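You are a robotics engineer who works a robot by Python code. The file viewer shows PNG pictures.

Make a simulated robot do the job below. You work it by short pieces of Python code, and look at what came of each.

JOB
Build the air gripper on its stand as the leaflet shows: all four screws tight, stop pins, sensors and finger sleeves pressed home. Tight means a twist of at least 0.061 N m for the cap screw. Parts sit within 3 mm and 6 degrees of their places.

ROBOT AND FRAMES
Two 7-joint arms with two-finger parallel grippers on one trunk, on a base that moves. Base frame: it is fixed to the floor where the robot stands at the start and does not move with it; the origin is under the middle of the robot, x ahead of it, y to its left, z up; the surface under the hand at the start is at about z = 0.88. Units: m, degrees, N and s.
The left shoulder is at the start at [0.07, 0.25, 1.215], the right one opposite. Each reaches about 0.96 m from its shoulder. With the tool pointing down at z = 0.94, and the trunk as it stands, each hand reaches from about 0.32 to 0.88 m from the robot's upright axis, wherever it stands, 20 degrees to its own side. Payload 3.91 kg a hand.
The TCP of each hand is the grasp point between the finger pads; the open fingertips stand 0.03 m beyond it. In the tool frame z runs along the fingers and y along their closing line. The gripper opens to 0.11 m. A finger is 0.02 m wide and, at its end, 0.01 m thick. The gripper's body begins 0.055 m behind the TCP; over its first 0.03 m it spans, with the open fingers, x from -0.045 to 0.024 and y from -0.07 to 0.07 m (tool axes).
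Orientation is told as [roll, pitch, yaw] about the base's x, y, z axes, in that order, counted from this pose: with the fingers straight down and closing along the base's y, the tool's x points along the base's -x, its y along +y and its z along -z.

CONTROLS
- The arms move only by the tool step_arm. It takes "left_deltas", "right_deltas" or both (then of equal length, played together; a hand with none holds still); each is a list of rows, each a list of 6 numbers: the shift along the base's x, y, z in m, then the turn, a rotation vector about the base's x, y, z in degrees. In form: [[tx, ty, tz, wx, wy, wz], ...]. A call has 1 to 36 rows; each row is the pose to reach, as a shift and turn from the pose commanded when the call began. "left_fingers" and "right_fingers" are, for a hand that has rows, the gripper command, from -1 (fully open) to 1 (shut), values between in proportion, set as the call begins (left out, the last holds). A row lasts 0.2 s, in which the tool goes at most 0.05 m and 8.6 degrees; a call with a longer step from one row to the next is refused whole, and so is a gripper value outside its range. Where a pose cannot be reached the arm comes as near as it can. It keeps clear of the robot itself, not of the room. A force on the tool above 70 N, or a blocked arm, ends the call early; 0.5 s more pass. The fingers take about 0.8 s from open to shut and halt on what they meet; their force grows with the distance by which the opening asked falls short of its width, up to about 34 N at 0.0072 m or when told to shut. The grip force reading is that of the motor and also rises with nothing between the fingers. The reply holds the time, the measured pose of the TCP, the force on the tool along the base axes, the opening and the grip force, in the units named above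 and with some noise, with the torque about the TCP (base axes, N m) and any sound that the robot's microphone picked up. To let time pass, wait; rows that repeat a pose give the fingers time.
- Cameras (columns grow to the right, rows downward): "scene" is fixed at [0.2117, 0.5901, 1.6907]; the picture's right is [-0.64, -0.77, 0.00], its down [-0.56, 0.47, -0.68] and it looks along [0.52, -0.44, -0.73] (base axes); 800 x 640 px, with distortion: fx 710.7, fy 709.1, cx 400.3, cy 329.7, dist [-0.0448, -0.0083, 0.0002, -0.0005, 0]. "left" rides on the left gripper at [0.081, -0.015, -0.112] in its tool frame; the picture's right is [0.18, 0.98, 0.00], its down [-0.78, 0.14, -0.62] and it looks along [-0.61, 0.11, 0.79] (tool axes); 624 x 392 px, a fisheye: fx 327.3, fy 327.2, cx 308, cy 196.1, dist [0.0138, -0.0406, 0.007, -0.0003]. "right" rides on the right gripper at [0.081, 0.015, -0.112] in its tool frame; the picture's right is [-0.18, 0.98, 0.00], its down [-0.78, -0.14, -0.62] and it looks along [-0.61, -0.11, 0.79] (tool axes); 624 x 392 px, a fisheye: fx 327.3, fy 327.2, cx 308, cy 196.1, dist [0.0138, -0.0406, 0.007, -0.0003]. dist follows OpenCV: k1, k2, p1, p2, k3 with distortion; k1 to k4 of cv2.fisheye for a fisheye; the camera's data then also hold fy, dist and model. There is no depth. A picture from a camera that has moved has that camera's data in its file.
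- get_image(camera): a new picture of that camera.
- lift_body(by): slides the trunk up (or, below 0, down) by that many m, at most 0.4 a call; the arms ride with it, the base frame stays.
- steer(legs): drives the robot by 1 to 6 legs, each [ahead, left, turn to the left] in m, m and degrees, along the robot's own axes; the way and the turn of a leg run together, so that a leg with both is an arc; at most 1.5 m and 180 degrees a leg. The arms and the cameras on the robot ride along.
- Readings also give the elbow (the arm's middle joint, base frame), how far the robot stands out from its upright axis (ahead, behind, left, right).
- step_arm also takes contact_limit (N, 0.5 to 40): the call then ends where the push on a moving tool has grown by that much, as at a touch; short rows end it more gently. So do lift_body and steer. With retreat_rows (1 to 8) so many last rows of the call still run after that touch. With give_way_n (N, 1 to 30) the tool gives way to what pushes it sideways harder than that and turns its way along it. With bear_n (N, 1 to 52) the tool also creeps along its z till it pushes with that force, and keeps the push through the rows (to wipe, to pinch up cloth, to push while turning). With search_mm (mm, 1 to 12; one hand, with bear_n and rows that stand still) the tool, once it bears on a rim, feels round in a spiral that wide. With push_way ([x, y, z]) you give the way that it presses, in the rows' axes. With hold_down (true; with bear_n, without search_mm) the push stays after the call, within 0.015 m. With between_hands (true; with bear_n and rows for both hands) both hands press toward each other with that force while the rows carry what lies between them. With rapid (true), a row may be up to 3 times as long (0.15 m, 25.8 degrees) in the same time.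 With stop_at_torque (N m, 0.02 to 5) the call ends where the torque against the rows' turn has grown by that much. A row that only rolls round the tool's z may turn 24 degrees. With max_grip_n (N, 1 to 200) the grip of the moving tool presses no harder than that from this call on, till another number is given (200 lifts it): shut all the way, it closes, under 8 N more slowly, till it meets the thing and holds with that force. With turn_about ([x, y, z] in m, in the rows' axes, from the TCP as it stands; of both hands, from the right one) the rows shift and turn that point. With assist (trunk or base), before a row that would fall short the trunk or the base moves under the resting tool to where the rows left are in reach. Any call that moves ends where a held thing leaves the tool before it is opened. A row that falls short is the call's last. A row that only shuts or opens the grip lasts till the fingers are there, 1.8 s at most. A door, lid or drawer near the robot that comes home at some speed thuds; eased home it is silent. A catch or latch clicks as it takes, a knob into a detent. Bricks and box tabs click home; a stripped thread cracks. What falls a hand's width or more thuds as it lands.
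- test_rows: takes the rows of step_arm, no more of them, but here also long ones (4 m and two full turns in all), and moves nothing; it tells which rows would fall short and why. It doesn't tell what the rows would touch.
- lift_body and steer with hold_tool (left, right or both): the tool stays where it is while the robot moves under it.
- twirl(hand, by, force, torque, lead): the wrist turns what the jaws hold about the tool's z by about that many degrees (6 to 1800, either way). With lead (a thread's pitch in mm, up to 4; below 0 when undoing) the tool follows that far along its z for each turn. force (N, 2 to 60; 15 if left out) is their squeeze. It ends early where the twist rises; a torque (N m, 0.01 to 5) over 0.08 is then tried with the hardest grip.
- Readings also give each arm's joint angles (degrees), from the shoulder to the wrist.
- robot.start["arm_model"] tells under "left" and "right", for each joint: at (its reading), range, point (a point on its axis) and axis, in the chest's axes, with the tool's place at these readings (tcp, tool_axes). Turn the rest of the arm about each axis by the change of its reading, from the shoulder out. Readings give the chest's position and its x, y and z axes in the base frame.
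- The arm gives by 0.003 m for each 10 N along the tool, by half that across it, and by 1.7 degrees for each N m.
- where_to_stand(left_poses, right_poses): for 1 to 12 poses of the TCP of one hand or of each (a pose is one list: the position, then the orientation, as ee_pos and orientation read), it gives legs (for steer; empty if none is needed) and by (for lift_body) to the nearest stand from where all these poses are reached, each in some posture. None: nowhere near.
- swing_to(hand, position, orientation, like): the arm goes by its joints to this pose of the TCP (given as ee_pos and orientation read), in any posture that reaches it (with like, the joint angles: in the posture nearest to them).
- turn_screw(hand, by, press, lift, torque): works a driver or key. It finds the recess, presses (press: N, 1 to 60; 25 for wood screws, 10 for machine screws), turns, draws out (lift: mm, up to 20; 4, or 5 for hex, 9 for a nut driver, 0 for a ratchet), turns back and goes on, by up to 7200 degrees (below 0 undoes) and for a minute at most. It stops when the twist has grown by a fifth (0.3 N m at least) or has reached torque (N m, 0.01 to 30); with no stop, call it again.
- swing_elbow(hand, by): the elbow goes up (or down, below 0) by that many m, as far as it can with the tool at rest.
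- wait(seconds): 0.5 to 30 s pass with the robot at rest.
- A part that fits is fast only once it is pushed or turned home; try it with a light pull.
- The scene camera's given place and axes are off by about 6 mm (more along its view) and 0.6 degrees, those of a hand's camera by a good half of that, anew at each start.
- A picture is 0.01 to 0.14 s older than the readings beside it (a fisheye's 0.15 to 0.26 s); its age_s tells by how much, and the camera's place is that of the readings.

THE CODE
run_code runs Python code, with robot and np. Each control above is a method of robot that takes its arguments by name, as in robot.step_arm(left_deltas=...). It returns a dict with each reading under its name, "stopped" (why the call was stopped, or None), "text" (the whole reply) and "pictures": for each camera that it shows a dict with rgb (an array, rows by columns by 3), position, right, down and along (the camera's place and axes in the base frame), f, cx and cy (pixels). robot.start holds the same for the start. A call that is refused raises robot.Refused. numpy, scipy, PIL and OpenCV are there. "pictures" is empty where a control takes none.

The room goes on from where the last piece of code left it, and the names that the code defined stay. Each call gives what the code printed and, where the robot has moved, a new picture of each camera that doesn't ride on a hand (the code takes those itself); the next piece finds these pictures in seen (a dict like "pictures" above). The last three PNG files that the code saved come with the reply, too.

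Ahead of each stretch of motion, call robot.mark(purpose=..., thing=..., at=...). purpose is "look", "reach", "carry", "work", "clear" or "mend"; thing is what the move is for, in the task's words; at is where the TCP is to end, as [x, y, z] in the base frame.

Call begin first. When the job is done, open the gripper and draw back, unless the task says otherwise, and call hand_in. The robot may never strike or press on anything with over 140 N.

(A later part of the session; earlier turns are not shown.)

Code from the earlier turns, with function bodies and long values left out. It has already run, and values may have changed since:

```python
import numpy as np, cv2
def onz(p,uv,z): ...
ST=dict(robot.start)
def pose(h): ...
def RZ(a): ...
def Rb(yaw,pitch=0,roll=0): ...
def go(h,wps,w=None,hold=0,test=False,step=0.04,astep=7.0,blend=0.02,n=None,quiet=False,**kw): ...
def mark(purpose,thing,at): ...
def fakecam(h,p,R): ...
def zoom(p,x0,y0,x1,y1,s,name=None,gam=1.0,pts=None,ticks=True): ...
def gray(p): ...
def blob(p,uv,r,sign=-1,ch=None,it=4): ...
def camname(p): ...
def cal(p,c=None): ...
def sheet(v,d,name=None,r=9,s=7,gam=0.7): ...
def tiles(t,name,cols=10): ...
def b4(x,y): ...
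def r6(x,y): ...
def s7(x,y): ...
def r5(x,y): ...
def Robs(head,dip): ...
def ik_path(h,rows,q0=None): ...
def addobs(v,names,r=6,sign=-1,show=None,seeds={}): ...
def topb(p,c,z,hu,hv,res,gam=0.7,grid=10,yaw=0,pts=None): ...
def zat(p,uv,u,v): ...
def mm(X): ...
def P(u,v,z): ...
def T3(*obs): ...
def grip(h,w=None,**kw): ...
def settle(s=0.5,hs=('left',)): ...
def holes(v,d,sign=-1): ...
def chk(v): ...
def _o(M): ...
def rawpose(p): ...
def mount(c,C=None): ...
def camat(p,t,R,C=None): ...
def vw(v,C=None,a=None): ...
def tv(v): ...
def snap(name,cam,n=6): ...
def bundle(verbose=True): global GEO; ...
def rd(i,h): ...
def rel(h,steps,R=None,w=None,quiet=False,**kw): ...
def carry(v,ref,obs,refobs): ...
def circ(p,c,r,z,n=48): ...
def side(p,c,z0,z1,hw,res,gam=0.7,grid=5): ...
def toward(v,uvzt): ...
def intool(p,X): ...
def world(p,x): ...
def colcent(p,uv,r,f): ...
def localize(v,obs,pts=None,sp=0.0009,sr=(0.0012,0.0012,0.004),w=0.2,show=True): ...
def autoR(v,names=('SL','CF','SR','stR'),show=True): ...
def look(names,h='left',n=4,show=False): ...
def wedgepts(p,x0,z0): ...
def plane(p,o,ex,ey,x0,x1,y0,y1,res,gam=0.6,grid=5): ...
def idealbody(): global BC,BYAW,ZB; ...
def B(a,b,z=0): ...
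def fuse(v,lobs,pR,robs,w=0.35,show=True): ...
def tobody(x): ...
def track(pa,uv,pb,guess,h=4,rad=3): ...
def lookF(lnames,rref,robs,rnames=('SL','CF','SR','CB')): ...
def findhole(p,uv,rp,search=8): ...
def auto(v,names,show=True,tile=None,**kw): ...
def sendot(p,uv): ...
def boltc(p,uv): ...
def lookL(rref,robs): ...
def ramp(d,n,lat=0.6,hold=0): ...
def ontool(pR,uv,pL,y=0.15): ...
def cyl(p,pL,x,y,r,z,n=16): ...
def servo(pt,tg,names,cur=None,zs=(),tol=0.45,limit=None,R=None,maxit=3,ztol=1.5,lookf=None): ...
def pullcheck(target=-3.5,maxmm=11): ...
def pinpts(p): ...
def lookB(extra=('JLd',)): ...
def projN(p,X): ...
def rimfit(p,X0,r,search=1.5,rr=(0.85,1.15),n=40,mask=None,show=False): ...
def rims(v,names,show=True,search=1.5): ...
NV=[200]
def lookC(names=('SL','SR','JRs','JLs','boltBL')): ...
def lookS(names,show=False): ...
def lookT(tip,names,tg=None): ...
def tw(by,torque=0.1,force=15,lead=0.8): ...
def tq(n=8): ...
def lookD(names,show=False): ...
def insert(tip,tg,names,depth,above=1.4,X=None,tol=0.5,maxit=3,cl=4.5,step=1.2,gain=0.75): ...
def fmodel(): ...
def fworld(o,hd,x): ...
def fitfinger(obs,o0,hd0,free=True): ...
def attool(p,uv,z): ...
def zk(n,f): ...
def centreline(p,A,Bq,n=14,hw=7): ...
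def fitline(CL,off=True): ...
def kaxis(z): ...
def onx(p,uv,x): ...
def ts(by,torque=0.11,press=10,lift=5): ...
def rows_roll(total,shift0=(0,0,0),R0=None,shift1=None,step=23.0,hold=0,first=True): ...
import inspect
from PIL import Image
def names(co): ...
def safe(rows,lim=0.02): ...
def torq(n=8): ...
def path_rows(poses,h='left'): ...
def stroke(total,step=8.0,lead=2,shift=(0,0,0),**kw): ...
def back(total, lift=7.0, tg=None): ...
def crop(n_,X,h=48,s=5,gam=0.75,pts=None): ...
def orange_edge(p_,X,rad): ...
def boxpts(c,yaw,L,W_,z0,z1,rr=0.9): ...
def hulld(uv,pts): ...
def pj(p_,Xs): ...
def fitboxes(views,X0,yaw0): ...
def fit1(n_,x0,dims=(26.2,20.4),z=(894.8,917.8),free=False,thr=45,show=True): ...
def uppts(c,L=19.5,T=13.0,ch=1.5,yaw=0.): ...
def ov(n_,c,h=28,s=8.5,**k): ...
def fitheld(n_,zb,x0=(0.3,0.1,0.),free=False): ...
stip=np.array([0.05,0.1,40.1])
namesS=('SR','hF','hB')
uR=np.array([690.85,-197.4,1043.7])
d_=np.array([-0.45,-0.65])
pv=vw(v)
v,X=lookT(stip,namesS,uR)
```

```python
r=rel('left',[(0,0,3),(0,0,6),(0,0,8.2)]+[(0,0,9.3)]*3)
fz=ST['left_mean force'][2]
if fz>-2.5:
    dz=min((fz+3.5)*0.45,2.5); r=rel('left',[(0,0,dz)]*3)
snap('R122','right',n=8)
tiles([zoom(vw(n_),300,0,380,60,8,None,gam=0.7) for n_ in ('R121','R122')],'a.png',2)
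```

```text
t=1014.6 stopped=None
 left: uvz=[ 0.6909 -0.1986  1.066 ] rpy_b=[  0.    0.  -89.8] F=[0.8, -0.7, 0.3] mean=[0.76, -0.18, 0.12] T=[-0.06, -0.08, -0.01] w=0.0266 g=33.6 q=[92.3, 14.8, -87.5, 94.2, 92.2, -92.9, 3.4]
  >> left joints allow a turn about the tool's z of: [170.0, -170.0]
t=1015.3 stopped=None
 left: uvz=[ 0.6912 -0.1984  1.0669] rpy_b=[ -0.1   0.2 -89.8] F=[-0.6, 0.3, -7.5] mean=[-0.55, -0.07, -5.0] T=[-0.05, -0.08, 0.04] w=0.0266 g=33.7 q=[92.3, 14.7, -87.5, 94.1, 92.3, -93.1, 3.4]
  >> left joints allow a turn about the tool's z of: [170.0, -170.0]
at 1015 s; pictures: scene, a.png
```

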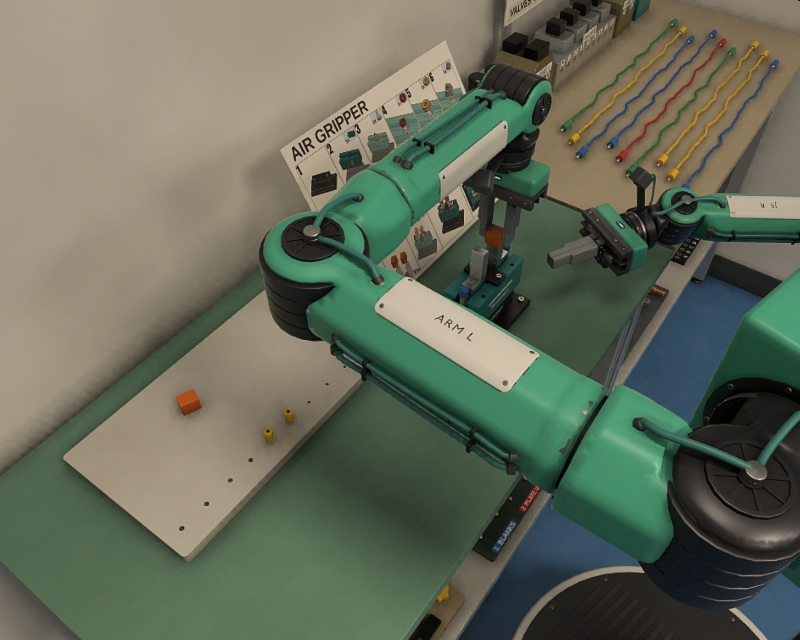

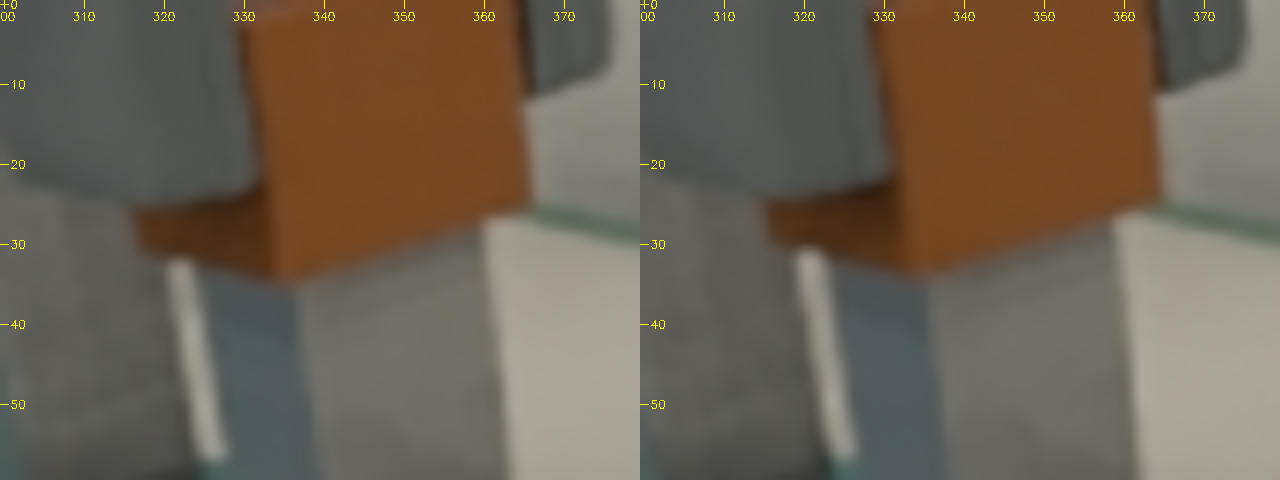

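```python
p0,Rc=pose('left')
mark('clear','finger sleeve',p0+P(0,0,35))
rel('left',[(0,0,-1.5),(0,0,-1.5),(0,0,5),(0,0,20),(0,0,36)],w=0.04)
sl2b=np.array([923.8,218.4,67.55])
mark('reach','finger sleeve',P(923.8,218.4,934.5))
go('left',[(P(705,-110,1112),Rb(-82)),(P(790,120,1065),Rb(-52)),(P(905,208,1000),Rb(-27)),(P(923.8,218.4,960),Rb(sl2b[2]-90))],hold=3)
snap('L123b','left',n=10); pv=vw('L123b')
f2=fit1('L123b',sl2b,dims=(26.6,20.4),z=(894.8,917.3)); print(mm(pv['T'][0]), intool(pv,P(f2[0],f2[1],917.3)))
Image.fromarray(pv['rgb']).resize((1248,784),Image.LANCZOS).save('a.png')
```

```text
t=1016.8 stopped=None
 left: uvz=[ 0.6907 -0.1995  1.1056] rpy_b=[ -0.1   0.2 -89.8] F=[0.4, -0.1, -0.5] mean=None T=[-0.03, 0.0, -0.01] w=0.0403 g=0.1 q=[94.8, 14.3, -85.0, 93.1, 94.9, -96.0, 3.2]
  >> left joints allow a turn about the tool's z of: [170.0, -170.0]
t=1021.3 stopped=None
 left: uvz=[0.9236 0.219  0.959 ] rpy_b=[ -0.3  -0.2 -22.6] F=[-0.4, -0.1, -0.4] mean=[0.01, -0.01, -0.01] T=[-0.01, 0.01, -0.01] w=0.0403 g=0.0 q=[82.4, 52.4, -89.0, 74.6, 87.0, -83.6, 13.5]
  >> left joints allow a turn about the tool's z of: [180.0, -160.0]
L123b [924.47 218.8   67.33] rms 0.28 187
[923.3 219.  958.8] [-1.04  0.45 41.46]
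at 1021 s; pictures: scene, b.png, a.png
```

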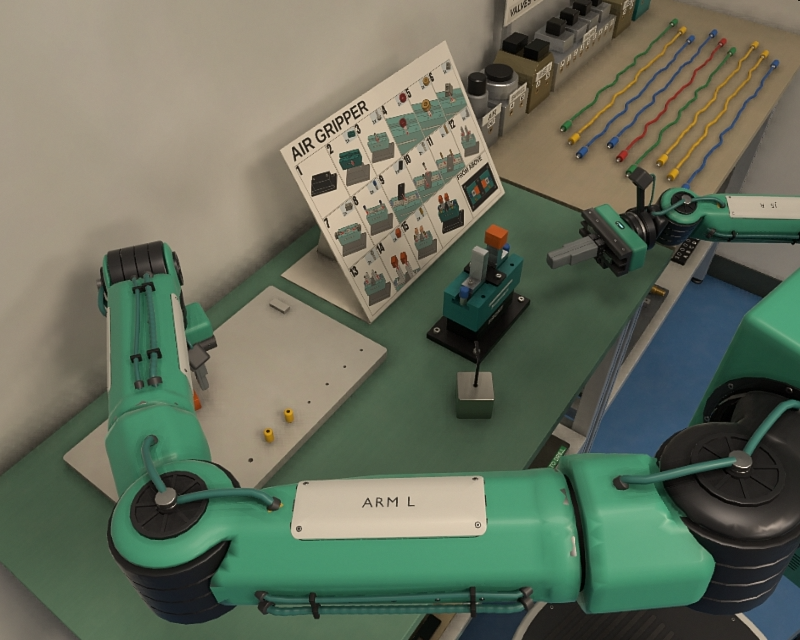

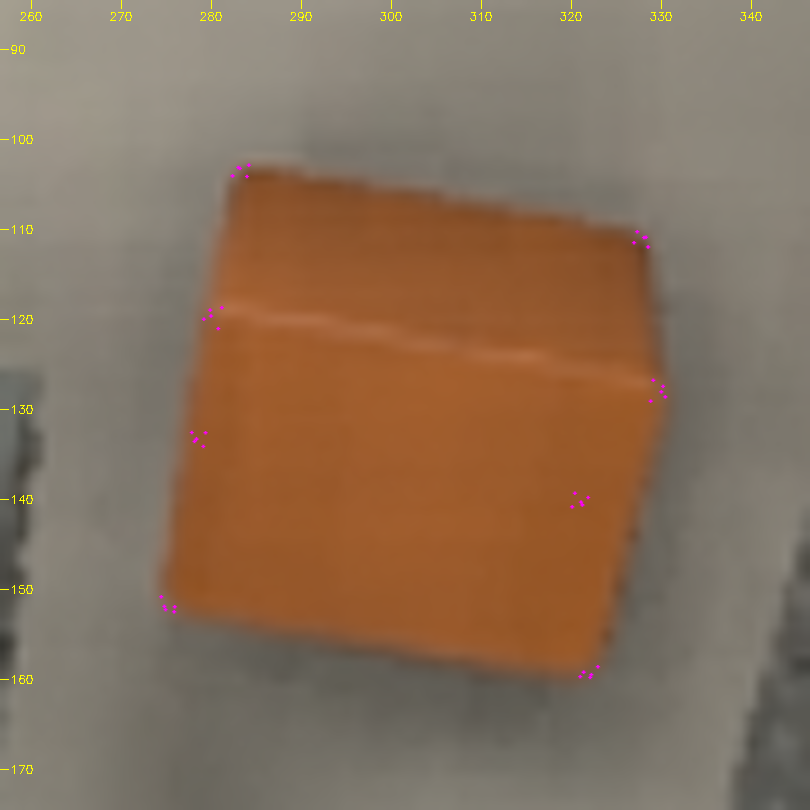

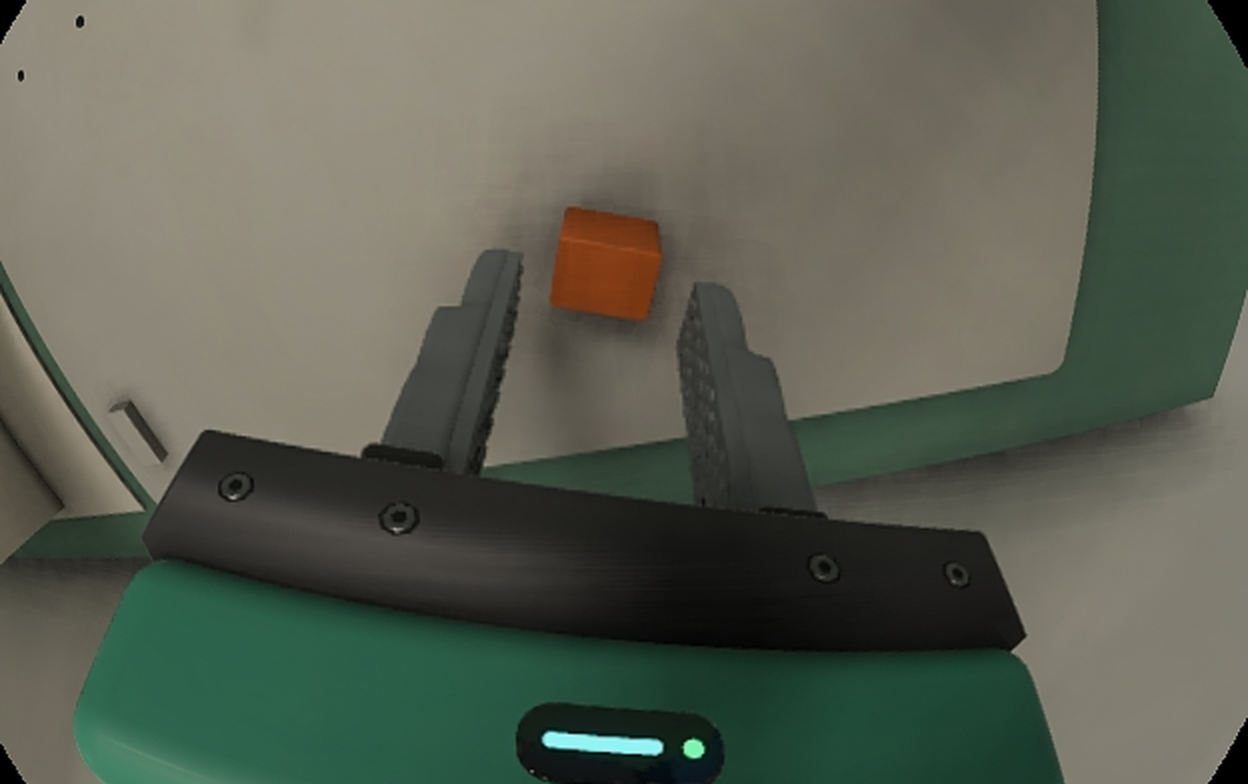

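```python
t0=mm(pv['T'][0]); d_=np.r_[f2[:2]-t0[:2],934.7-t0[2]]; print(d_)
rel('left',[(d_[0],d_[1],-8),(d_[0],d_[1],-18),tuple(d_),tuple(d_)])
grip('left')
snap('L124b','left',n=8); zb2=mm(vw('L124b')['T'][0])[2]-894.8; print(zb2)
assert 0.025<ST['left_width']<0.028
hov=P(690.6,-152.7,1120)
mark('carry','finger sleeve',P(690.6,-152.7,1066))
go('left',[(P(924,219,965),None),(P(850,170,1040),Rb(-42)),(P(715,-50,1122),Rb(-82)),(hov,Rb(-90.0))],hold=3)
snap('L125b','left',n=16); pv=vw('L125b')
Image.fromarray(pv['rgb']).resize((1248,784),Image.LANCZOS).save('a.png')
```

```text
[  1.1743  -0.1984 -24.1   ]
t=1022.6 stopped=None
 left: uvz=[0.9255 0.2178 0.934 ] rpy_b=[ -0.3  -0.1 -22.6] F=[-0.3, -0.1, -0.5] mean=None T=[0.01, 0.03, 0.01] w=0.0403 g=0.1 q=[80.2, 51.8, -89.0, 73.4, 86.3, -81.5, 13.0]
  >> left joints allow a turn about the tool's z of: [180.0, -160.0]
t=1023.1 stopped=None
 left: uvz=[0.9258 0.2172 0.934 ] rpy_b=[ -0.3  -0.1 -22.6] F=[-0.1, 0.1, -0.3] mean=[0.17, -0.59, 0.03] T=[-0.04, 0.01, 0.01] w=0.0264 g=33.7 q=[80.2, 51.6, -89.0, 73.3, 86.3, -81.5, 13.0]
  >> left joints allow a turn about the tool's z of: [180.0, -160.0]
38.5
t=1027.3 stopped=None
 left: uvz=[ 0.6903 -0.1507  1.121 ] rpy_b=[  0.2   0.2 -89.9] F=[-0.6, -0.2, -0.4] mean=[0.08, -0.07, -0.24] T=[0.02, -0.01, -0.02] w=0.0264 g=34.2 q=[95.5, 21.2, -83.7, 99.8, 96.2, -97.3, 3.3]
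  >> left joints allow a turn about the tool's z of: [170.0, -170.0]
at 1027 s; pictures: scene, a.png
```

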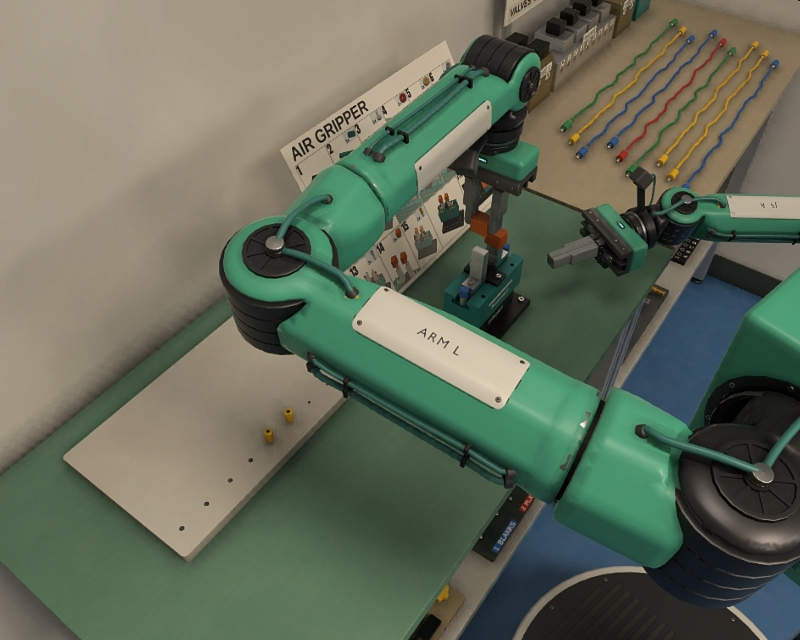

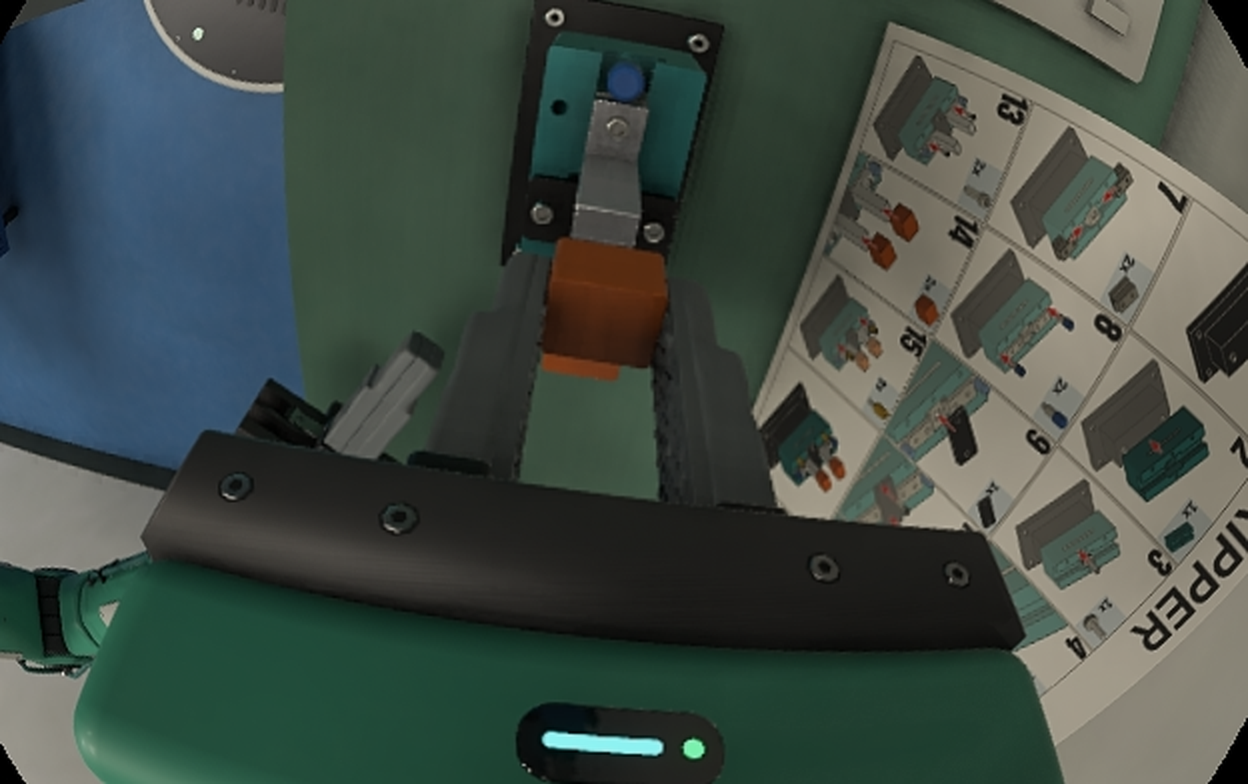

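```python
rims('L125b',('SL','hF','hB','boltFL','boltBL'))
h2=fitheld('L125b',39.2)
uL=np.array([690.6,-152.5,1043.7])
pv=vw('L125b')
tiles([ov('L125b',uL,h=24,s=14,L=20,T=13.4),ov('L119b',uR,h=24,s=14,L=20,T=13.4)],'a.png',2)
tiles([zoom(vw(n_),265,110,340,190,9,None,gam=0.7) for n_ in ('L119b','L125b')],'c.png',2)
```

```text
L125b adj [-0.1 -0.6  2.2] [0.05 0.06 0.03] res {'SL': [0.21, 0.11], 'hF': [0.18, 0.05], 'hB': [-0.19, 0.18], 'boltFL': [-0.28, -0.45], 'boltBL': [-0.02, -0.09]} tcp [ 689.9 -150.4 1122.4] rpy [  0.19   0.22 -89.7 ]
L125b [ 0.97 -0.02  0.5 ] rms 4.07 110
at 1027 s; pictures: b.png, a.png, c.png
```

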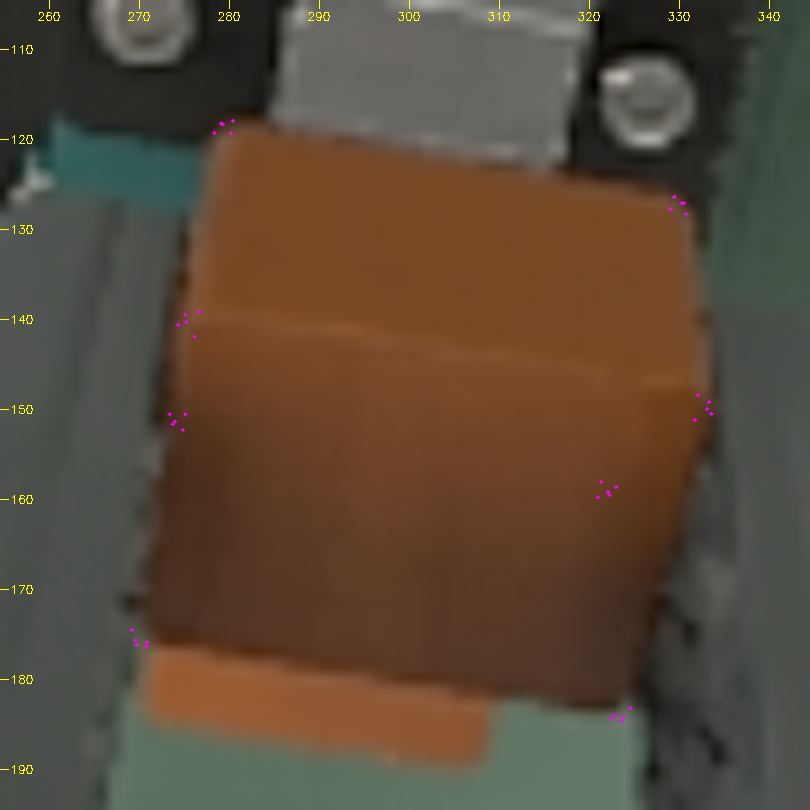

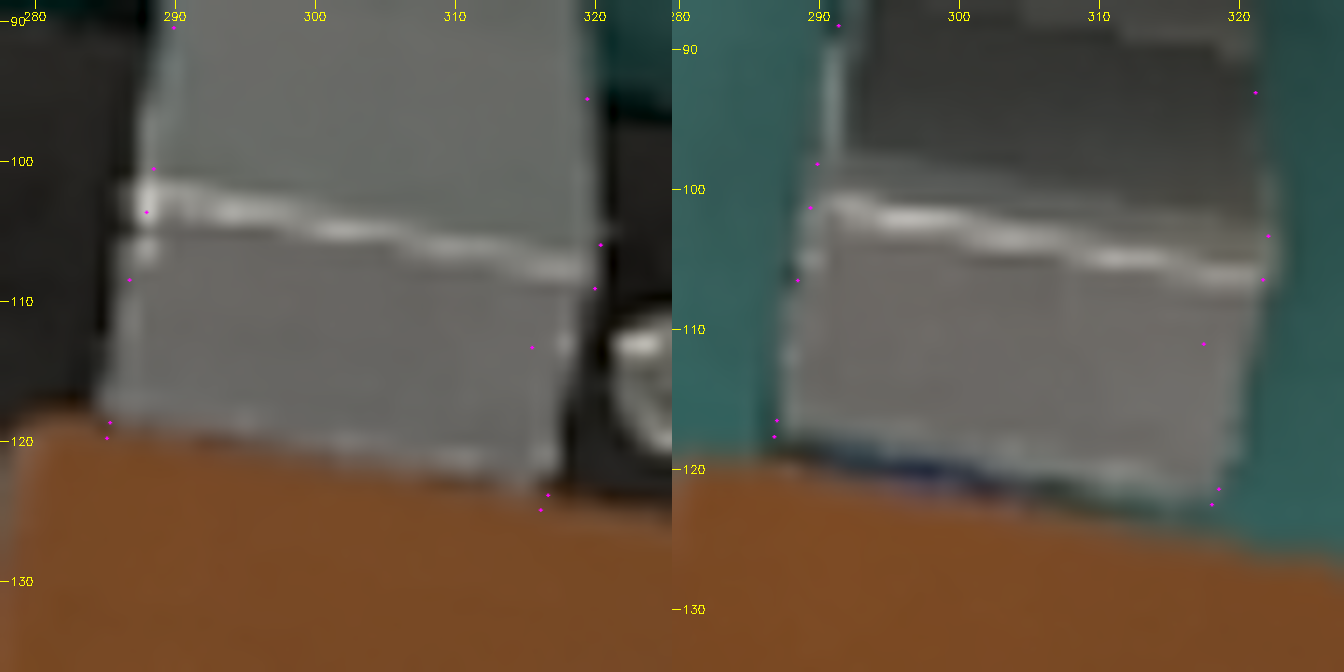

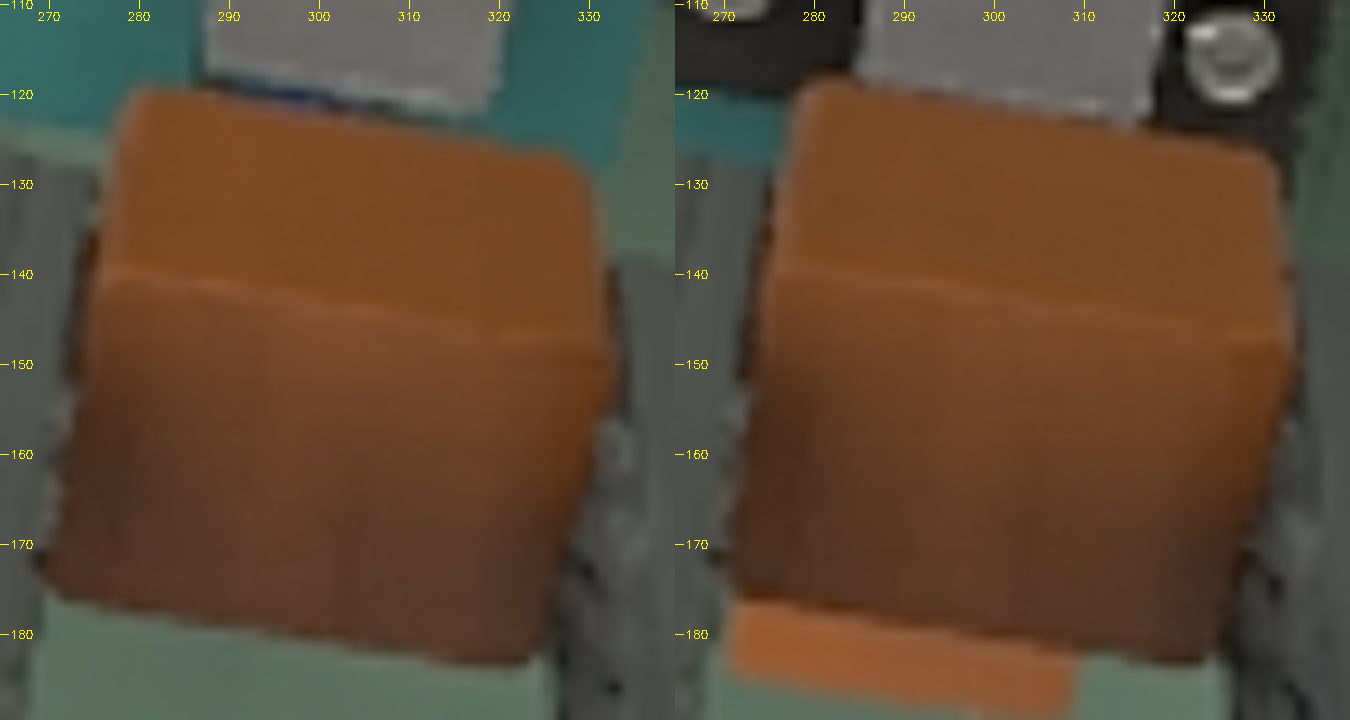

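```python
stip=np.array([0.8,0.1,39.2]); uL=np.array([690.55,-151.7,1043.7])
X=mm(world(pv,stip)); d_=uL+[0,0,2.5]-X; print(X,d_)
Rt=RZ(-0.3)@pose('left')[1]
rel('left',[(d_[0]*0.9,d_[1]*0.9,z) for z in (-12,-26,d_[2],d_[2],d_[2])],R=Rt)
namesT=('SL','hF','hB','boltFL','boltBL')
NV[0]+=1; v='L%d'%NV[0]; snap(v,'left',n=8); pv=vw(v)
Image.fromarray(pv['rgb']).resize((1248,784),Image.LANCZOS).save('a.png')
```

```text
[ 690.1 -149.5 1083.3] [  0.45  -2.2  -37.1 ]
t=1028.3 stopped=None
 left: uvz=[ 0.6902 -0.1516  1.0828] rpy_b=[  0.1   0.2 -90.3] F=[0.6, 0.3, -0.4] mean=[-0.01, 0.02, -0.34] T=[-0.01, 0.02, 0.01] w=0.0264 g=33.8 q=[93.1, 21.3, -86.2, 100.6, 93.5, -94.4, 3.0]
  >> left joints allow a turn about the tool's z of: [170.0, -170.0]
at 1028 s; pictures: scene, a.png
```

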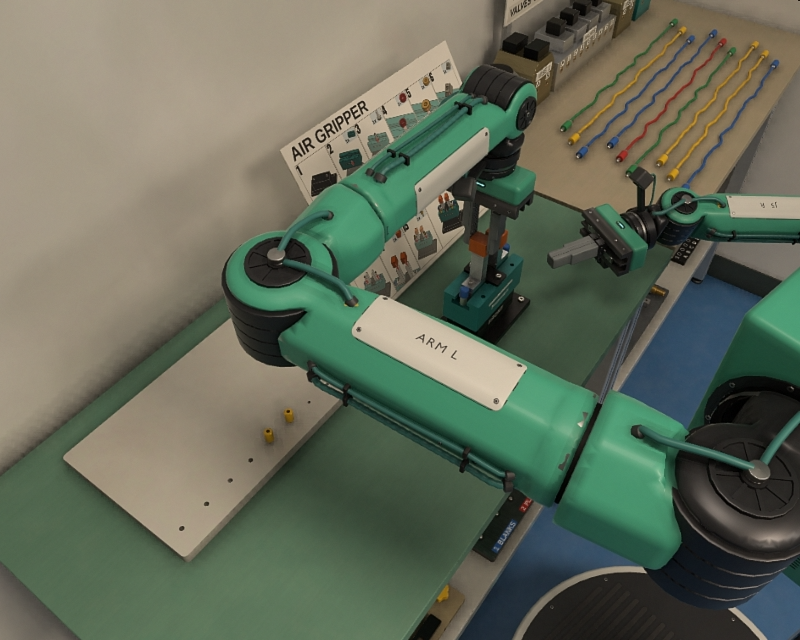

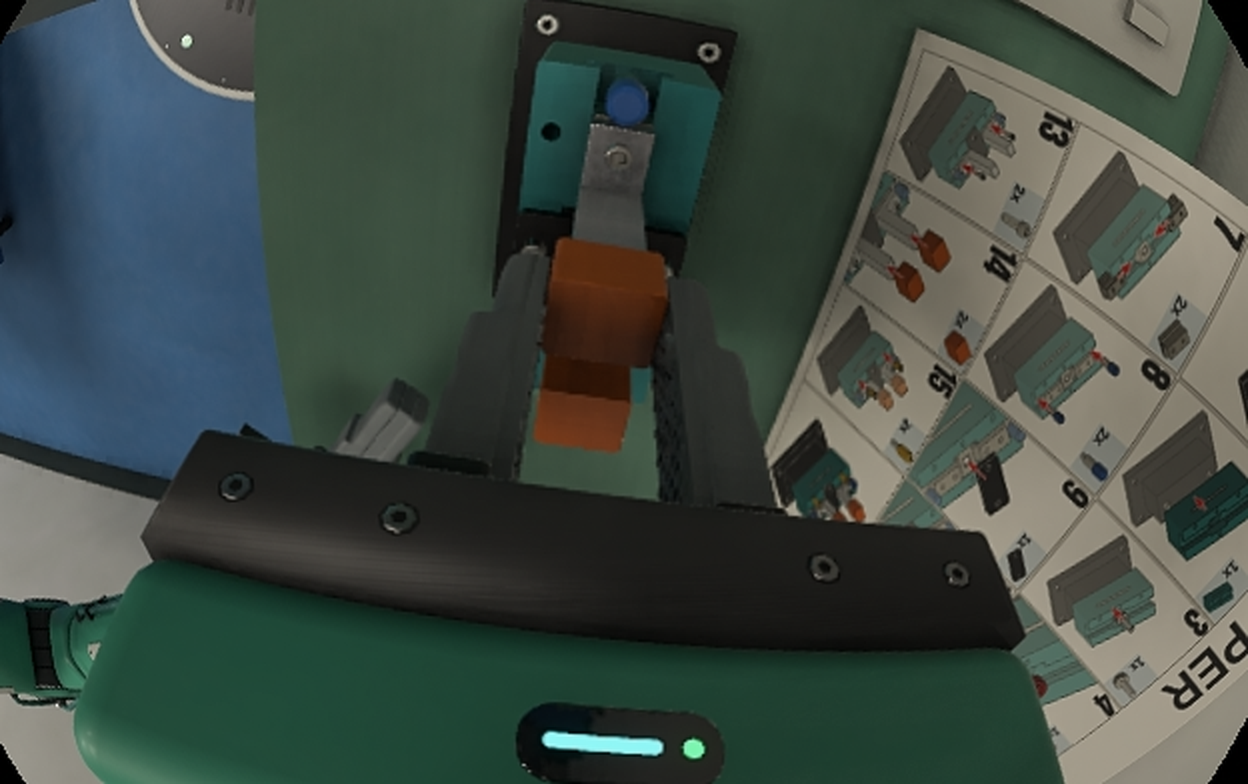

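```python
namesU=('SL','boltFL','boltBL')
rims('L125b',namesU); p5=vw('L125b')
a1=mm(onz(p5,(288.3,102.2),1.0437)); a2=mm(onz(p5,(319.9,107.8),1.0437)); print(a1,a2,(a1+a2)/2-[0,5.2,0])
v,X=lookT(stip,namesU,uL); pv=vw(v)
zoom(pv,265,55,345,135,10,'b.png',gam=0.7,pts=list(pj(pv,uppts(uL,L=20,T=13.4))))
```

```text
L125b adj [-0.2 -0.5  1.6] [0.04 0.05 0.08] res {'SL': [0.16, 0.29], 'boltFL': [-0.33, -0.43], 'boltBL': [0.05, 0.02]} tcp [ 689.8 -150.4 1121.8] rpy [  0.21   0.2  -89.65]
[ 680.6 -146.  1043.7] [ 700.3 -146.2 1043.7] [ 690.45 -151.3  1043.7 ]
L310 adj [-0.   0.5  1.4] [0.06 0.04 0.05] res {'SL': [0.12, 0.25], 'boltFL': [-0.19, -0.44], 'boltBL': [0.02, -0.01]} tcp [ 689.6 -151.1 1084.9] rpy [  0.13   0.26 -90.21]
tip [ 689.8 -150.1 1045.7] to go [ 0.75 -1.6  -2.  ]
at 1028 s; pictures: b.png
```

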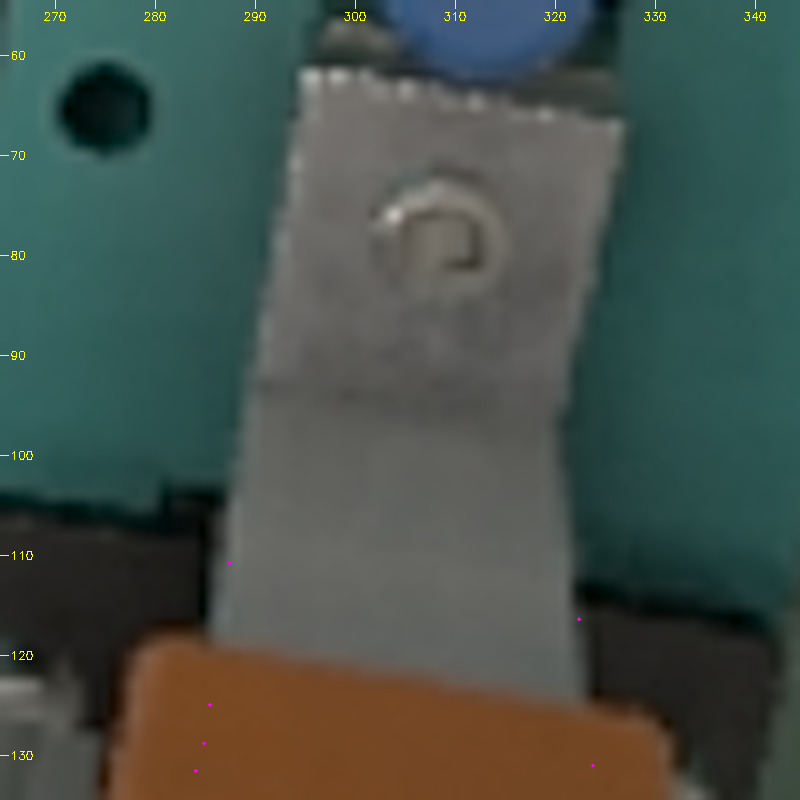

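```python
uL=np.array([690.35,-151.35,1043.7])
rel('left',[(0.55,-1.25,-0.5)]*3)
v,X=lookT(stip,namesU,uL)
e_=(uL-X)[:2]; d_=np.clip(e_*0.9,-0.8,0.8); print(d_)
if np.linalg.norm(e_)<1.0:
    r=rel('left',[(d_[0],d_[1],-z) for z in (0.2,0.7,1.5,2.6,4,5.5,7.5,10,12.5,15,17,19,21,23)],contact_limit=6)
    v,X=lookT(stip,namesU,uL); pv=vw(v)
    zoom(pv,255,70,355,190,7,'b.png',gam=0.7,pts=list(pj(pv,uppts(uL,L=20,T=13.4))))
    snap('R126','right',n=8); zoom(vw('R126'),260,0,400,110,8,'a.png',gam=0.7)
```

```text
t=1029.0 stopped=None
 left: uvz=[ 0.6905 -0.1543  1.0827] rpy_b=[  0.1   0.2 -90.3] F=[0.7, -0.1, -0.8] mean=[0.37, -0.41, -0.32] T=[-0.01, 0.02, -0.01] w=0.0264 g=34.2 q=[93.0, 21.1, -86.2, 100.3, 93.4, -94.4, 2.9]
  >> left joints allow a turn about the tool's z of: [170.0, -170.0]
L311 adj [0.2 1.4 1.2] [0.08 0.07 0.07] res {'SL': [0.23, 0.26], 'boltFL': [-0.33, -0.71], 'boltBL': [-0.0, 0.0]} tcp [ 690.6 -152.2 1083.5] rpy [  0.07   0.29 -90.09]
tip [ 690.7 -151.2 1044.4] to go [-0.35 -0.15 -0.7 ]
[-0.315 -0.135]
t=1030.7 stopped=stopped in row 6 (left hand): the force on the tool changed by as much as was asked; the commanded pose now lies on the row's line, as far along as the tool got
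 left: uvz=[ 0.6899 -0.1539  1.0828] rpy_b=[  0.1   0.2 -90.3] F=[0.4, 0.0, -0.9] mean=None T=[0.01, 0.03, -0.03] w=0.0264 g=34.4 q=[93.0, 20.9, -86.2, 100.1, 93.3, -94.4, 2.8]
  >> left joints allow a turn about the tool's z of: [170.0, -170.0]
  >> stopped in row 6 (left hand): the force on the tool changed by as much as was asked; the commanded pose now lies on the row's line, as far along as the tool got
L312 adj [0.9 0.7 0.8] [0.07 0.08 0.09] res {'SL': [0.33, 0.33], 'boltFL': [-0.26, -0.8], 'boltBL': [-0.09, -0.02]} tcp [ 691.  -153.4 1083.2] rpy [  0.07   0.28 -90.15]
tip [ 691.2 -152.4 1044. ] to go [-0.85  1.05 -0.3 ]
at 1031 s; pictures: scene, b.png, a.png
```

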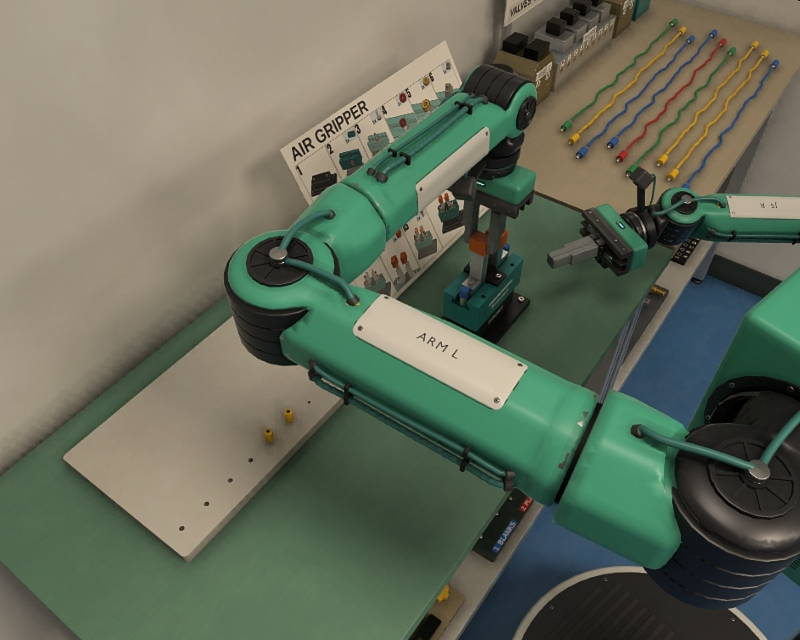

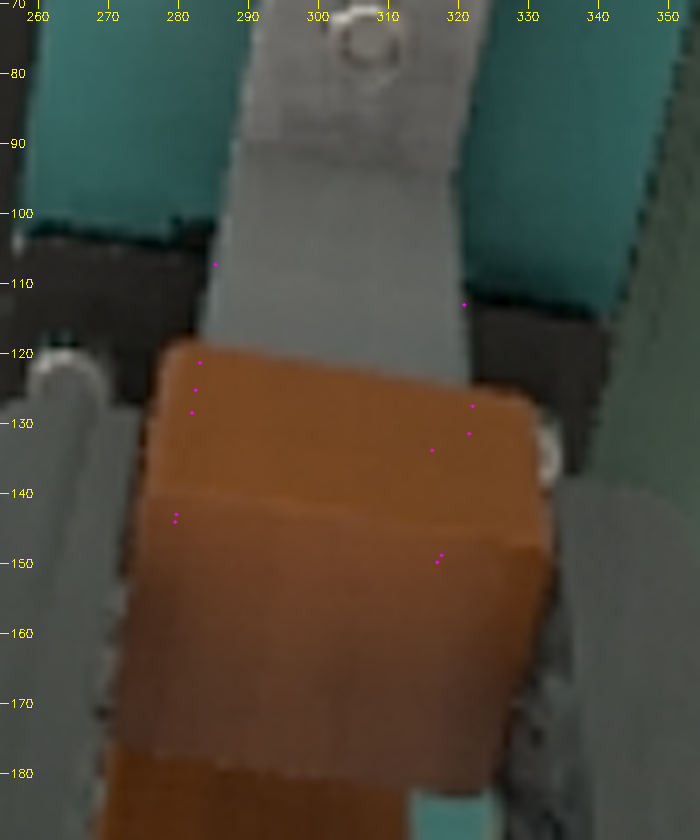

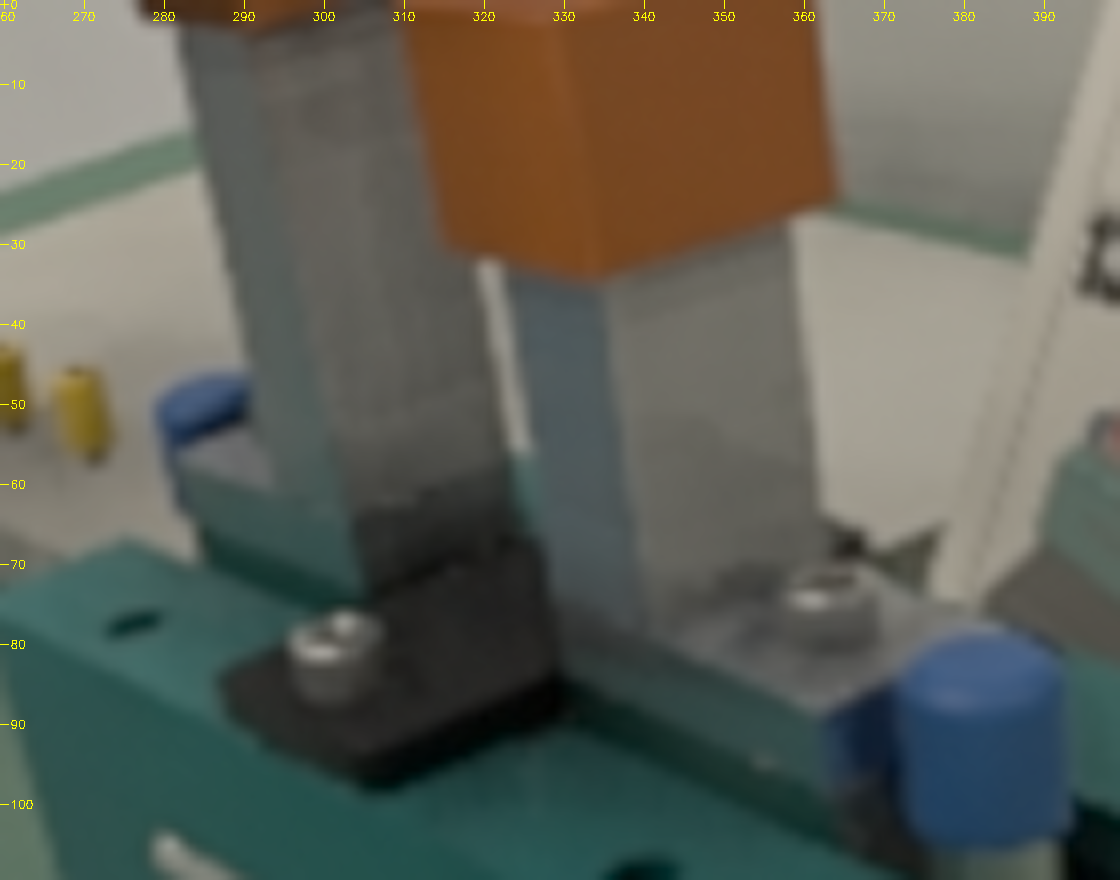

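```python
mark('mend','finger sleeve',P(690.35,-151.35,1066))
rel('left',[(-0.75,0.8,1.0)]*3)
v,X=lookT(stip,namesU,uL)
e_=(uL-X)[:2]; d_=np.clip(e_*0.8,-0.7,0.7); print(d_)
if np.linalg.norm(e_)<0.8:
    mark('carry','finger sleeve',P(690.35,-151.35,1066))
    r=rel('left',[(d_[0],d_[1],-z) for z in (0.2,0.7,1.5,2.6,4,5.5,7.5,10,12.5,15,17,19,21,23)],contact_limit=6)
    v,X=lookT(stip,namesU,uL); pv=vw(v)
    zoom(pv,255,70,355,190,7,'b.png',gam=0.7,pts=list(pj(pv,uppts(uL,L=20,T=13.4))))
    snap('R127','right',n=8); zoom(vw('R127'),260,0,400,110,8,'a.png',gam=0.7)
```

```text
t=1031.3 stopped=None
 left: uvz=[ 0.6897 -0.1527  1.0829] rpy_b=[  0.1   0.2 -90.3] F=[0.3, 0.9, 0.3] mean=[-0.07, 0.35, -0.19] T=[0.0, 0.0, 0.02] w=0.0264 g=33.7 q=[93.0, 21.1, -86.2, 100.4, 93.3, -94.4, 3.0]
  >> left joints allow a turn about the tool's z of: [170.0, -170.0]
L313 adj [-0.1  0.2  1.1] [ 0.03  0.05 -0.04] res {'SL': [0.18, 0.1], 'boltFL': [-0.41, -0.31], 'boltBL': [0.06, 0.11]} tcp [ 689.9 -152.3 1083.2] rpy [  0.08   0.36 -90.19]
tip [ 690.  -151.2 1044. ] to go [ 0.35 -0.15 -0.3 ]
[ 0.28 -0.12]
t=1034.8 stopped=stopped in row 14 (left hand): the force on the tool changed by as much as was asked; the commanded pose now lies on the row's line, as far along as the tool got
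 left: uvz=[ 0.6897 -0.1532  1.0661] rpy_b=[  0.    0.2 -90.3] F=[-0.3, 0.9, 0.6] mean=None T=[0.04, 0.06, -0.02] w=0.0264 g=34.2 q=[91.4, 21.1, -86.9, 100.5, 91.8, -93.4, 3.0]
  >> left joints allow a turn about the tool's z of: [170.0, -170.0]
  >> heard: snap
  >> stopped in row 14 (left hand): the force on the tool changed by as much as was asked; the commanded pose now lies on the row's line, as far along as the tool got
L314 adj [0.8 0.3 0.9] [0.07 0.13 0.18] res {'SL': [0.45, 0.31], 'boltFL': [-0.41, -0.63], 'boltBL': [-0.09, -0.02]} tcp [ 690.1 -152.5 1065.8] rpy [ -0.1    0.3  -90.15]
tip [ 690.2 -151.5 1026.6] to go [ 0.15  0.15 17.1 ]
at 1035 s; pictures: scene, b.png, a.png
```

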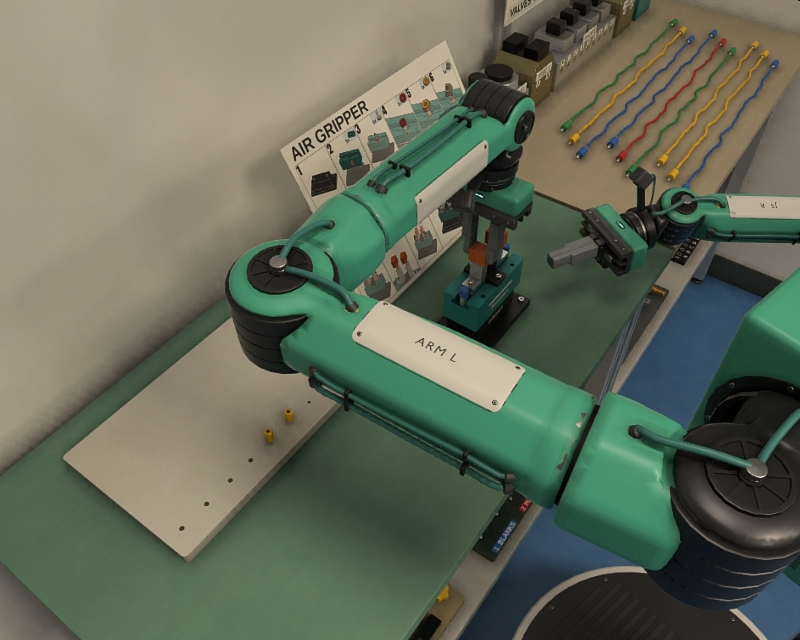

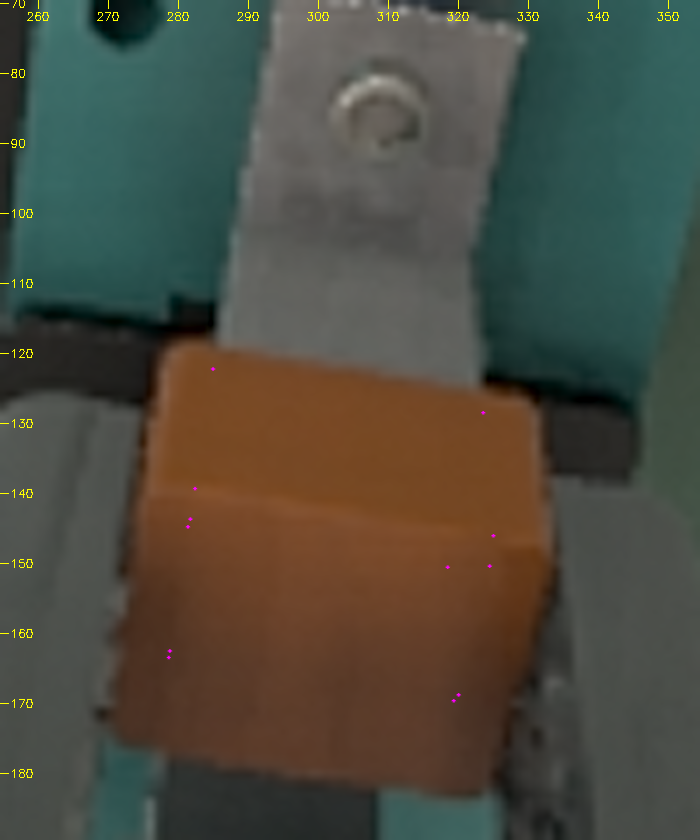

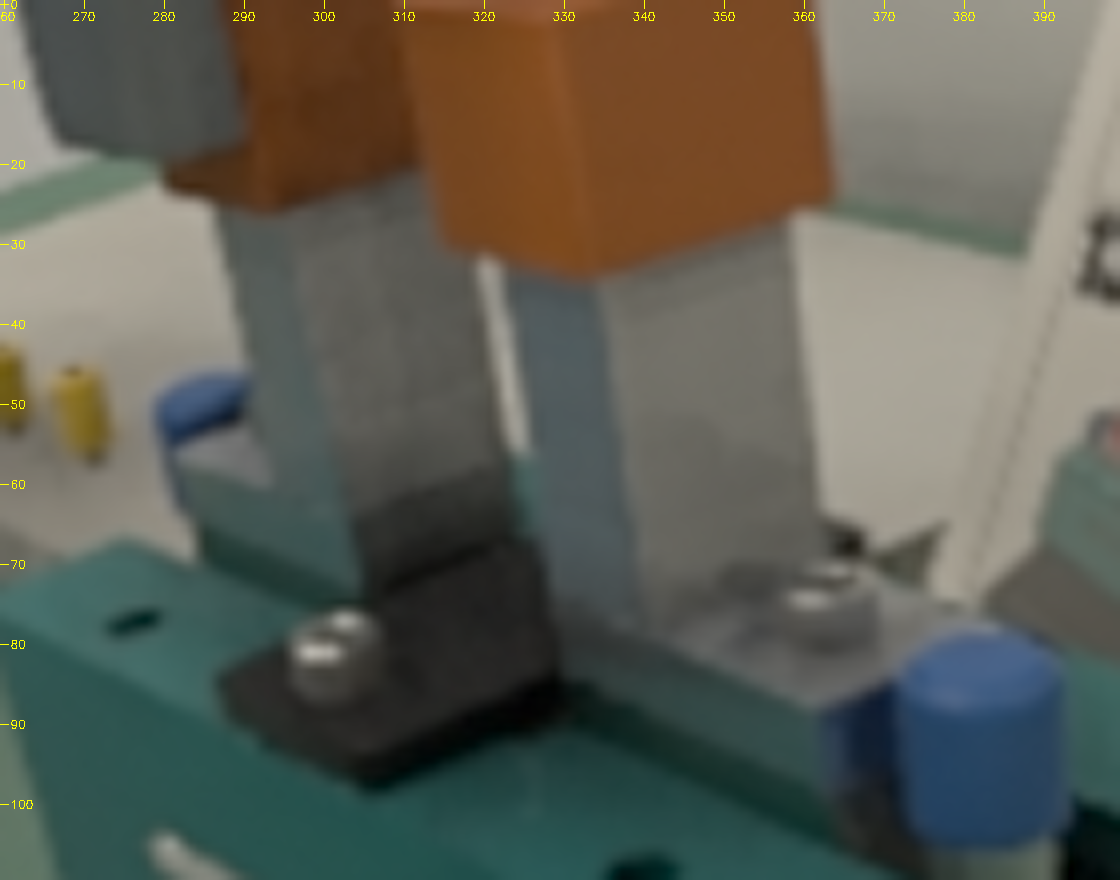

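```python
mark('work','finger sleeve',pose('left')[0])
r=rel('left',[(0,0,0)]*7,bear_n=18)
v,X=lookT(stip,namesU,uL)
f0=ST['left_ft_force'][2]; up=f0*0.5
r=rel('left',[(0,0,up*0.35),(0,0,up*0.7),(0,0,up)]+[(0,0,up+0.6)]*3)
for k in range(2):
    fz=ST['left_mean force'][2]
    if fz>-2.0:
        dz=min((fz+3.0)*0.36,2.0); r=rel('left',[(0,0,dz)]*4)
v,X=lookT(stip,namesU,uL)
```

```text
t=1036.3 stopped=None
 left: uvz=[ 0.6896 -0.1529  1.0661] rpy_b=[  0.1   0.  -90.3] F=[1.3, 0.4, 16.0] mean=[0.28, 1.15, 15.8] T=[-0.01, 0.17, -0.08] w=0.0264 g=33.4 q=[91.2, 21.2, -86.8, 100.4, 91.6, -93.3, 2.8]
  >> left joints allow a turn about the tool's z of: [170.0, -170.0]
L315 adj [0.5 0.1 0.8] [ 0.03  0.07 -0.05] res {'SL': [0.25, 0.14], 'boltFL': [-0.32, -0.41], 'boltBL': [-0.03, 0.1]} tcp [ 690.3 -152.3 1065.9] rpy [ -0.09   0.11 -90.23]
tip [ 690.3 -151.5 1026.7] to go [ 0.05  0.15 17.  ]
t=1037.6 stopped=None
 left: uvz=[ 0.6897 -0.1534  1.0661] rpy_b=[  0.    0.1 -90.3] F=[-0.9, -0.4, -0.5] mean=[-0.75, 0.33, -0.45] T=[-0.05, 0.03, 0.0] w=0.0264 g=33.9 q=[91.3, 21.1, -86.8, 100.5, 91.7, -93.6, 3.0]
  >> left joints allow a turn about the tool's z of: [170.0, -170.0]
t=1038.5 stopped=None
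 left: uvz=[ 0.6895 -0.153   1.0665] rpy_b=[  0.1   0.  -90.3] F=[-0.3, 0.5, -2.1] mean=[0.14, 0.12, -2.53] T=[-0.03, -0.02, -0.03] w=0.0264 g=33.8 q=[91.3, 21.2, -86.7, 100.7, 91.6, -93.5, 3.1]
  >> left joints allow a turn about the tool's z of: [170.0, -170.0]
L316 adj [0.4 0.2 0.9] [0.04 0.03 0.03] res {'SL': [0.12, 0.16], 'boltFL': [-0.13, -0.25], 'boltBL': [-0.01, -0.0]} tcp [ 690.2 -152.3 1066.3] rpy [ -0.05   0.23 -90.16]
tip [ 690.2 -151.3 1027.1] to go [ 0.15 -0.05 16.6 ]
at 1039 s; pictures: scene
```

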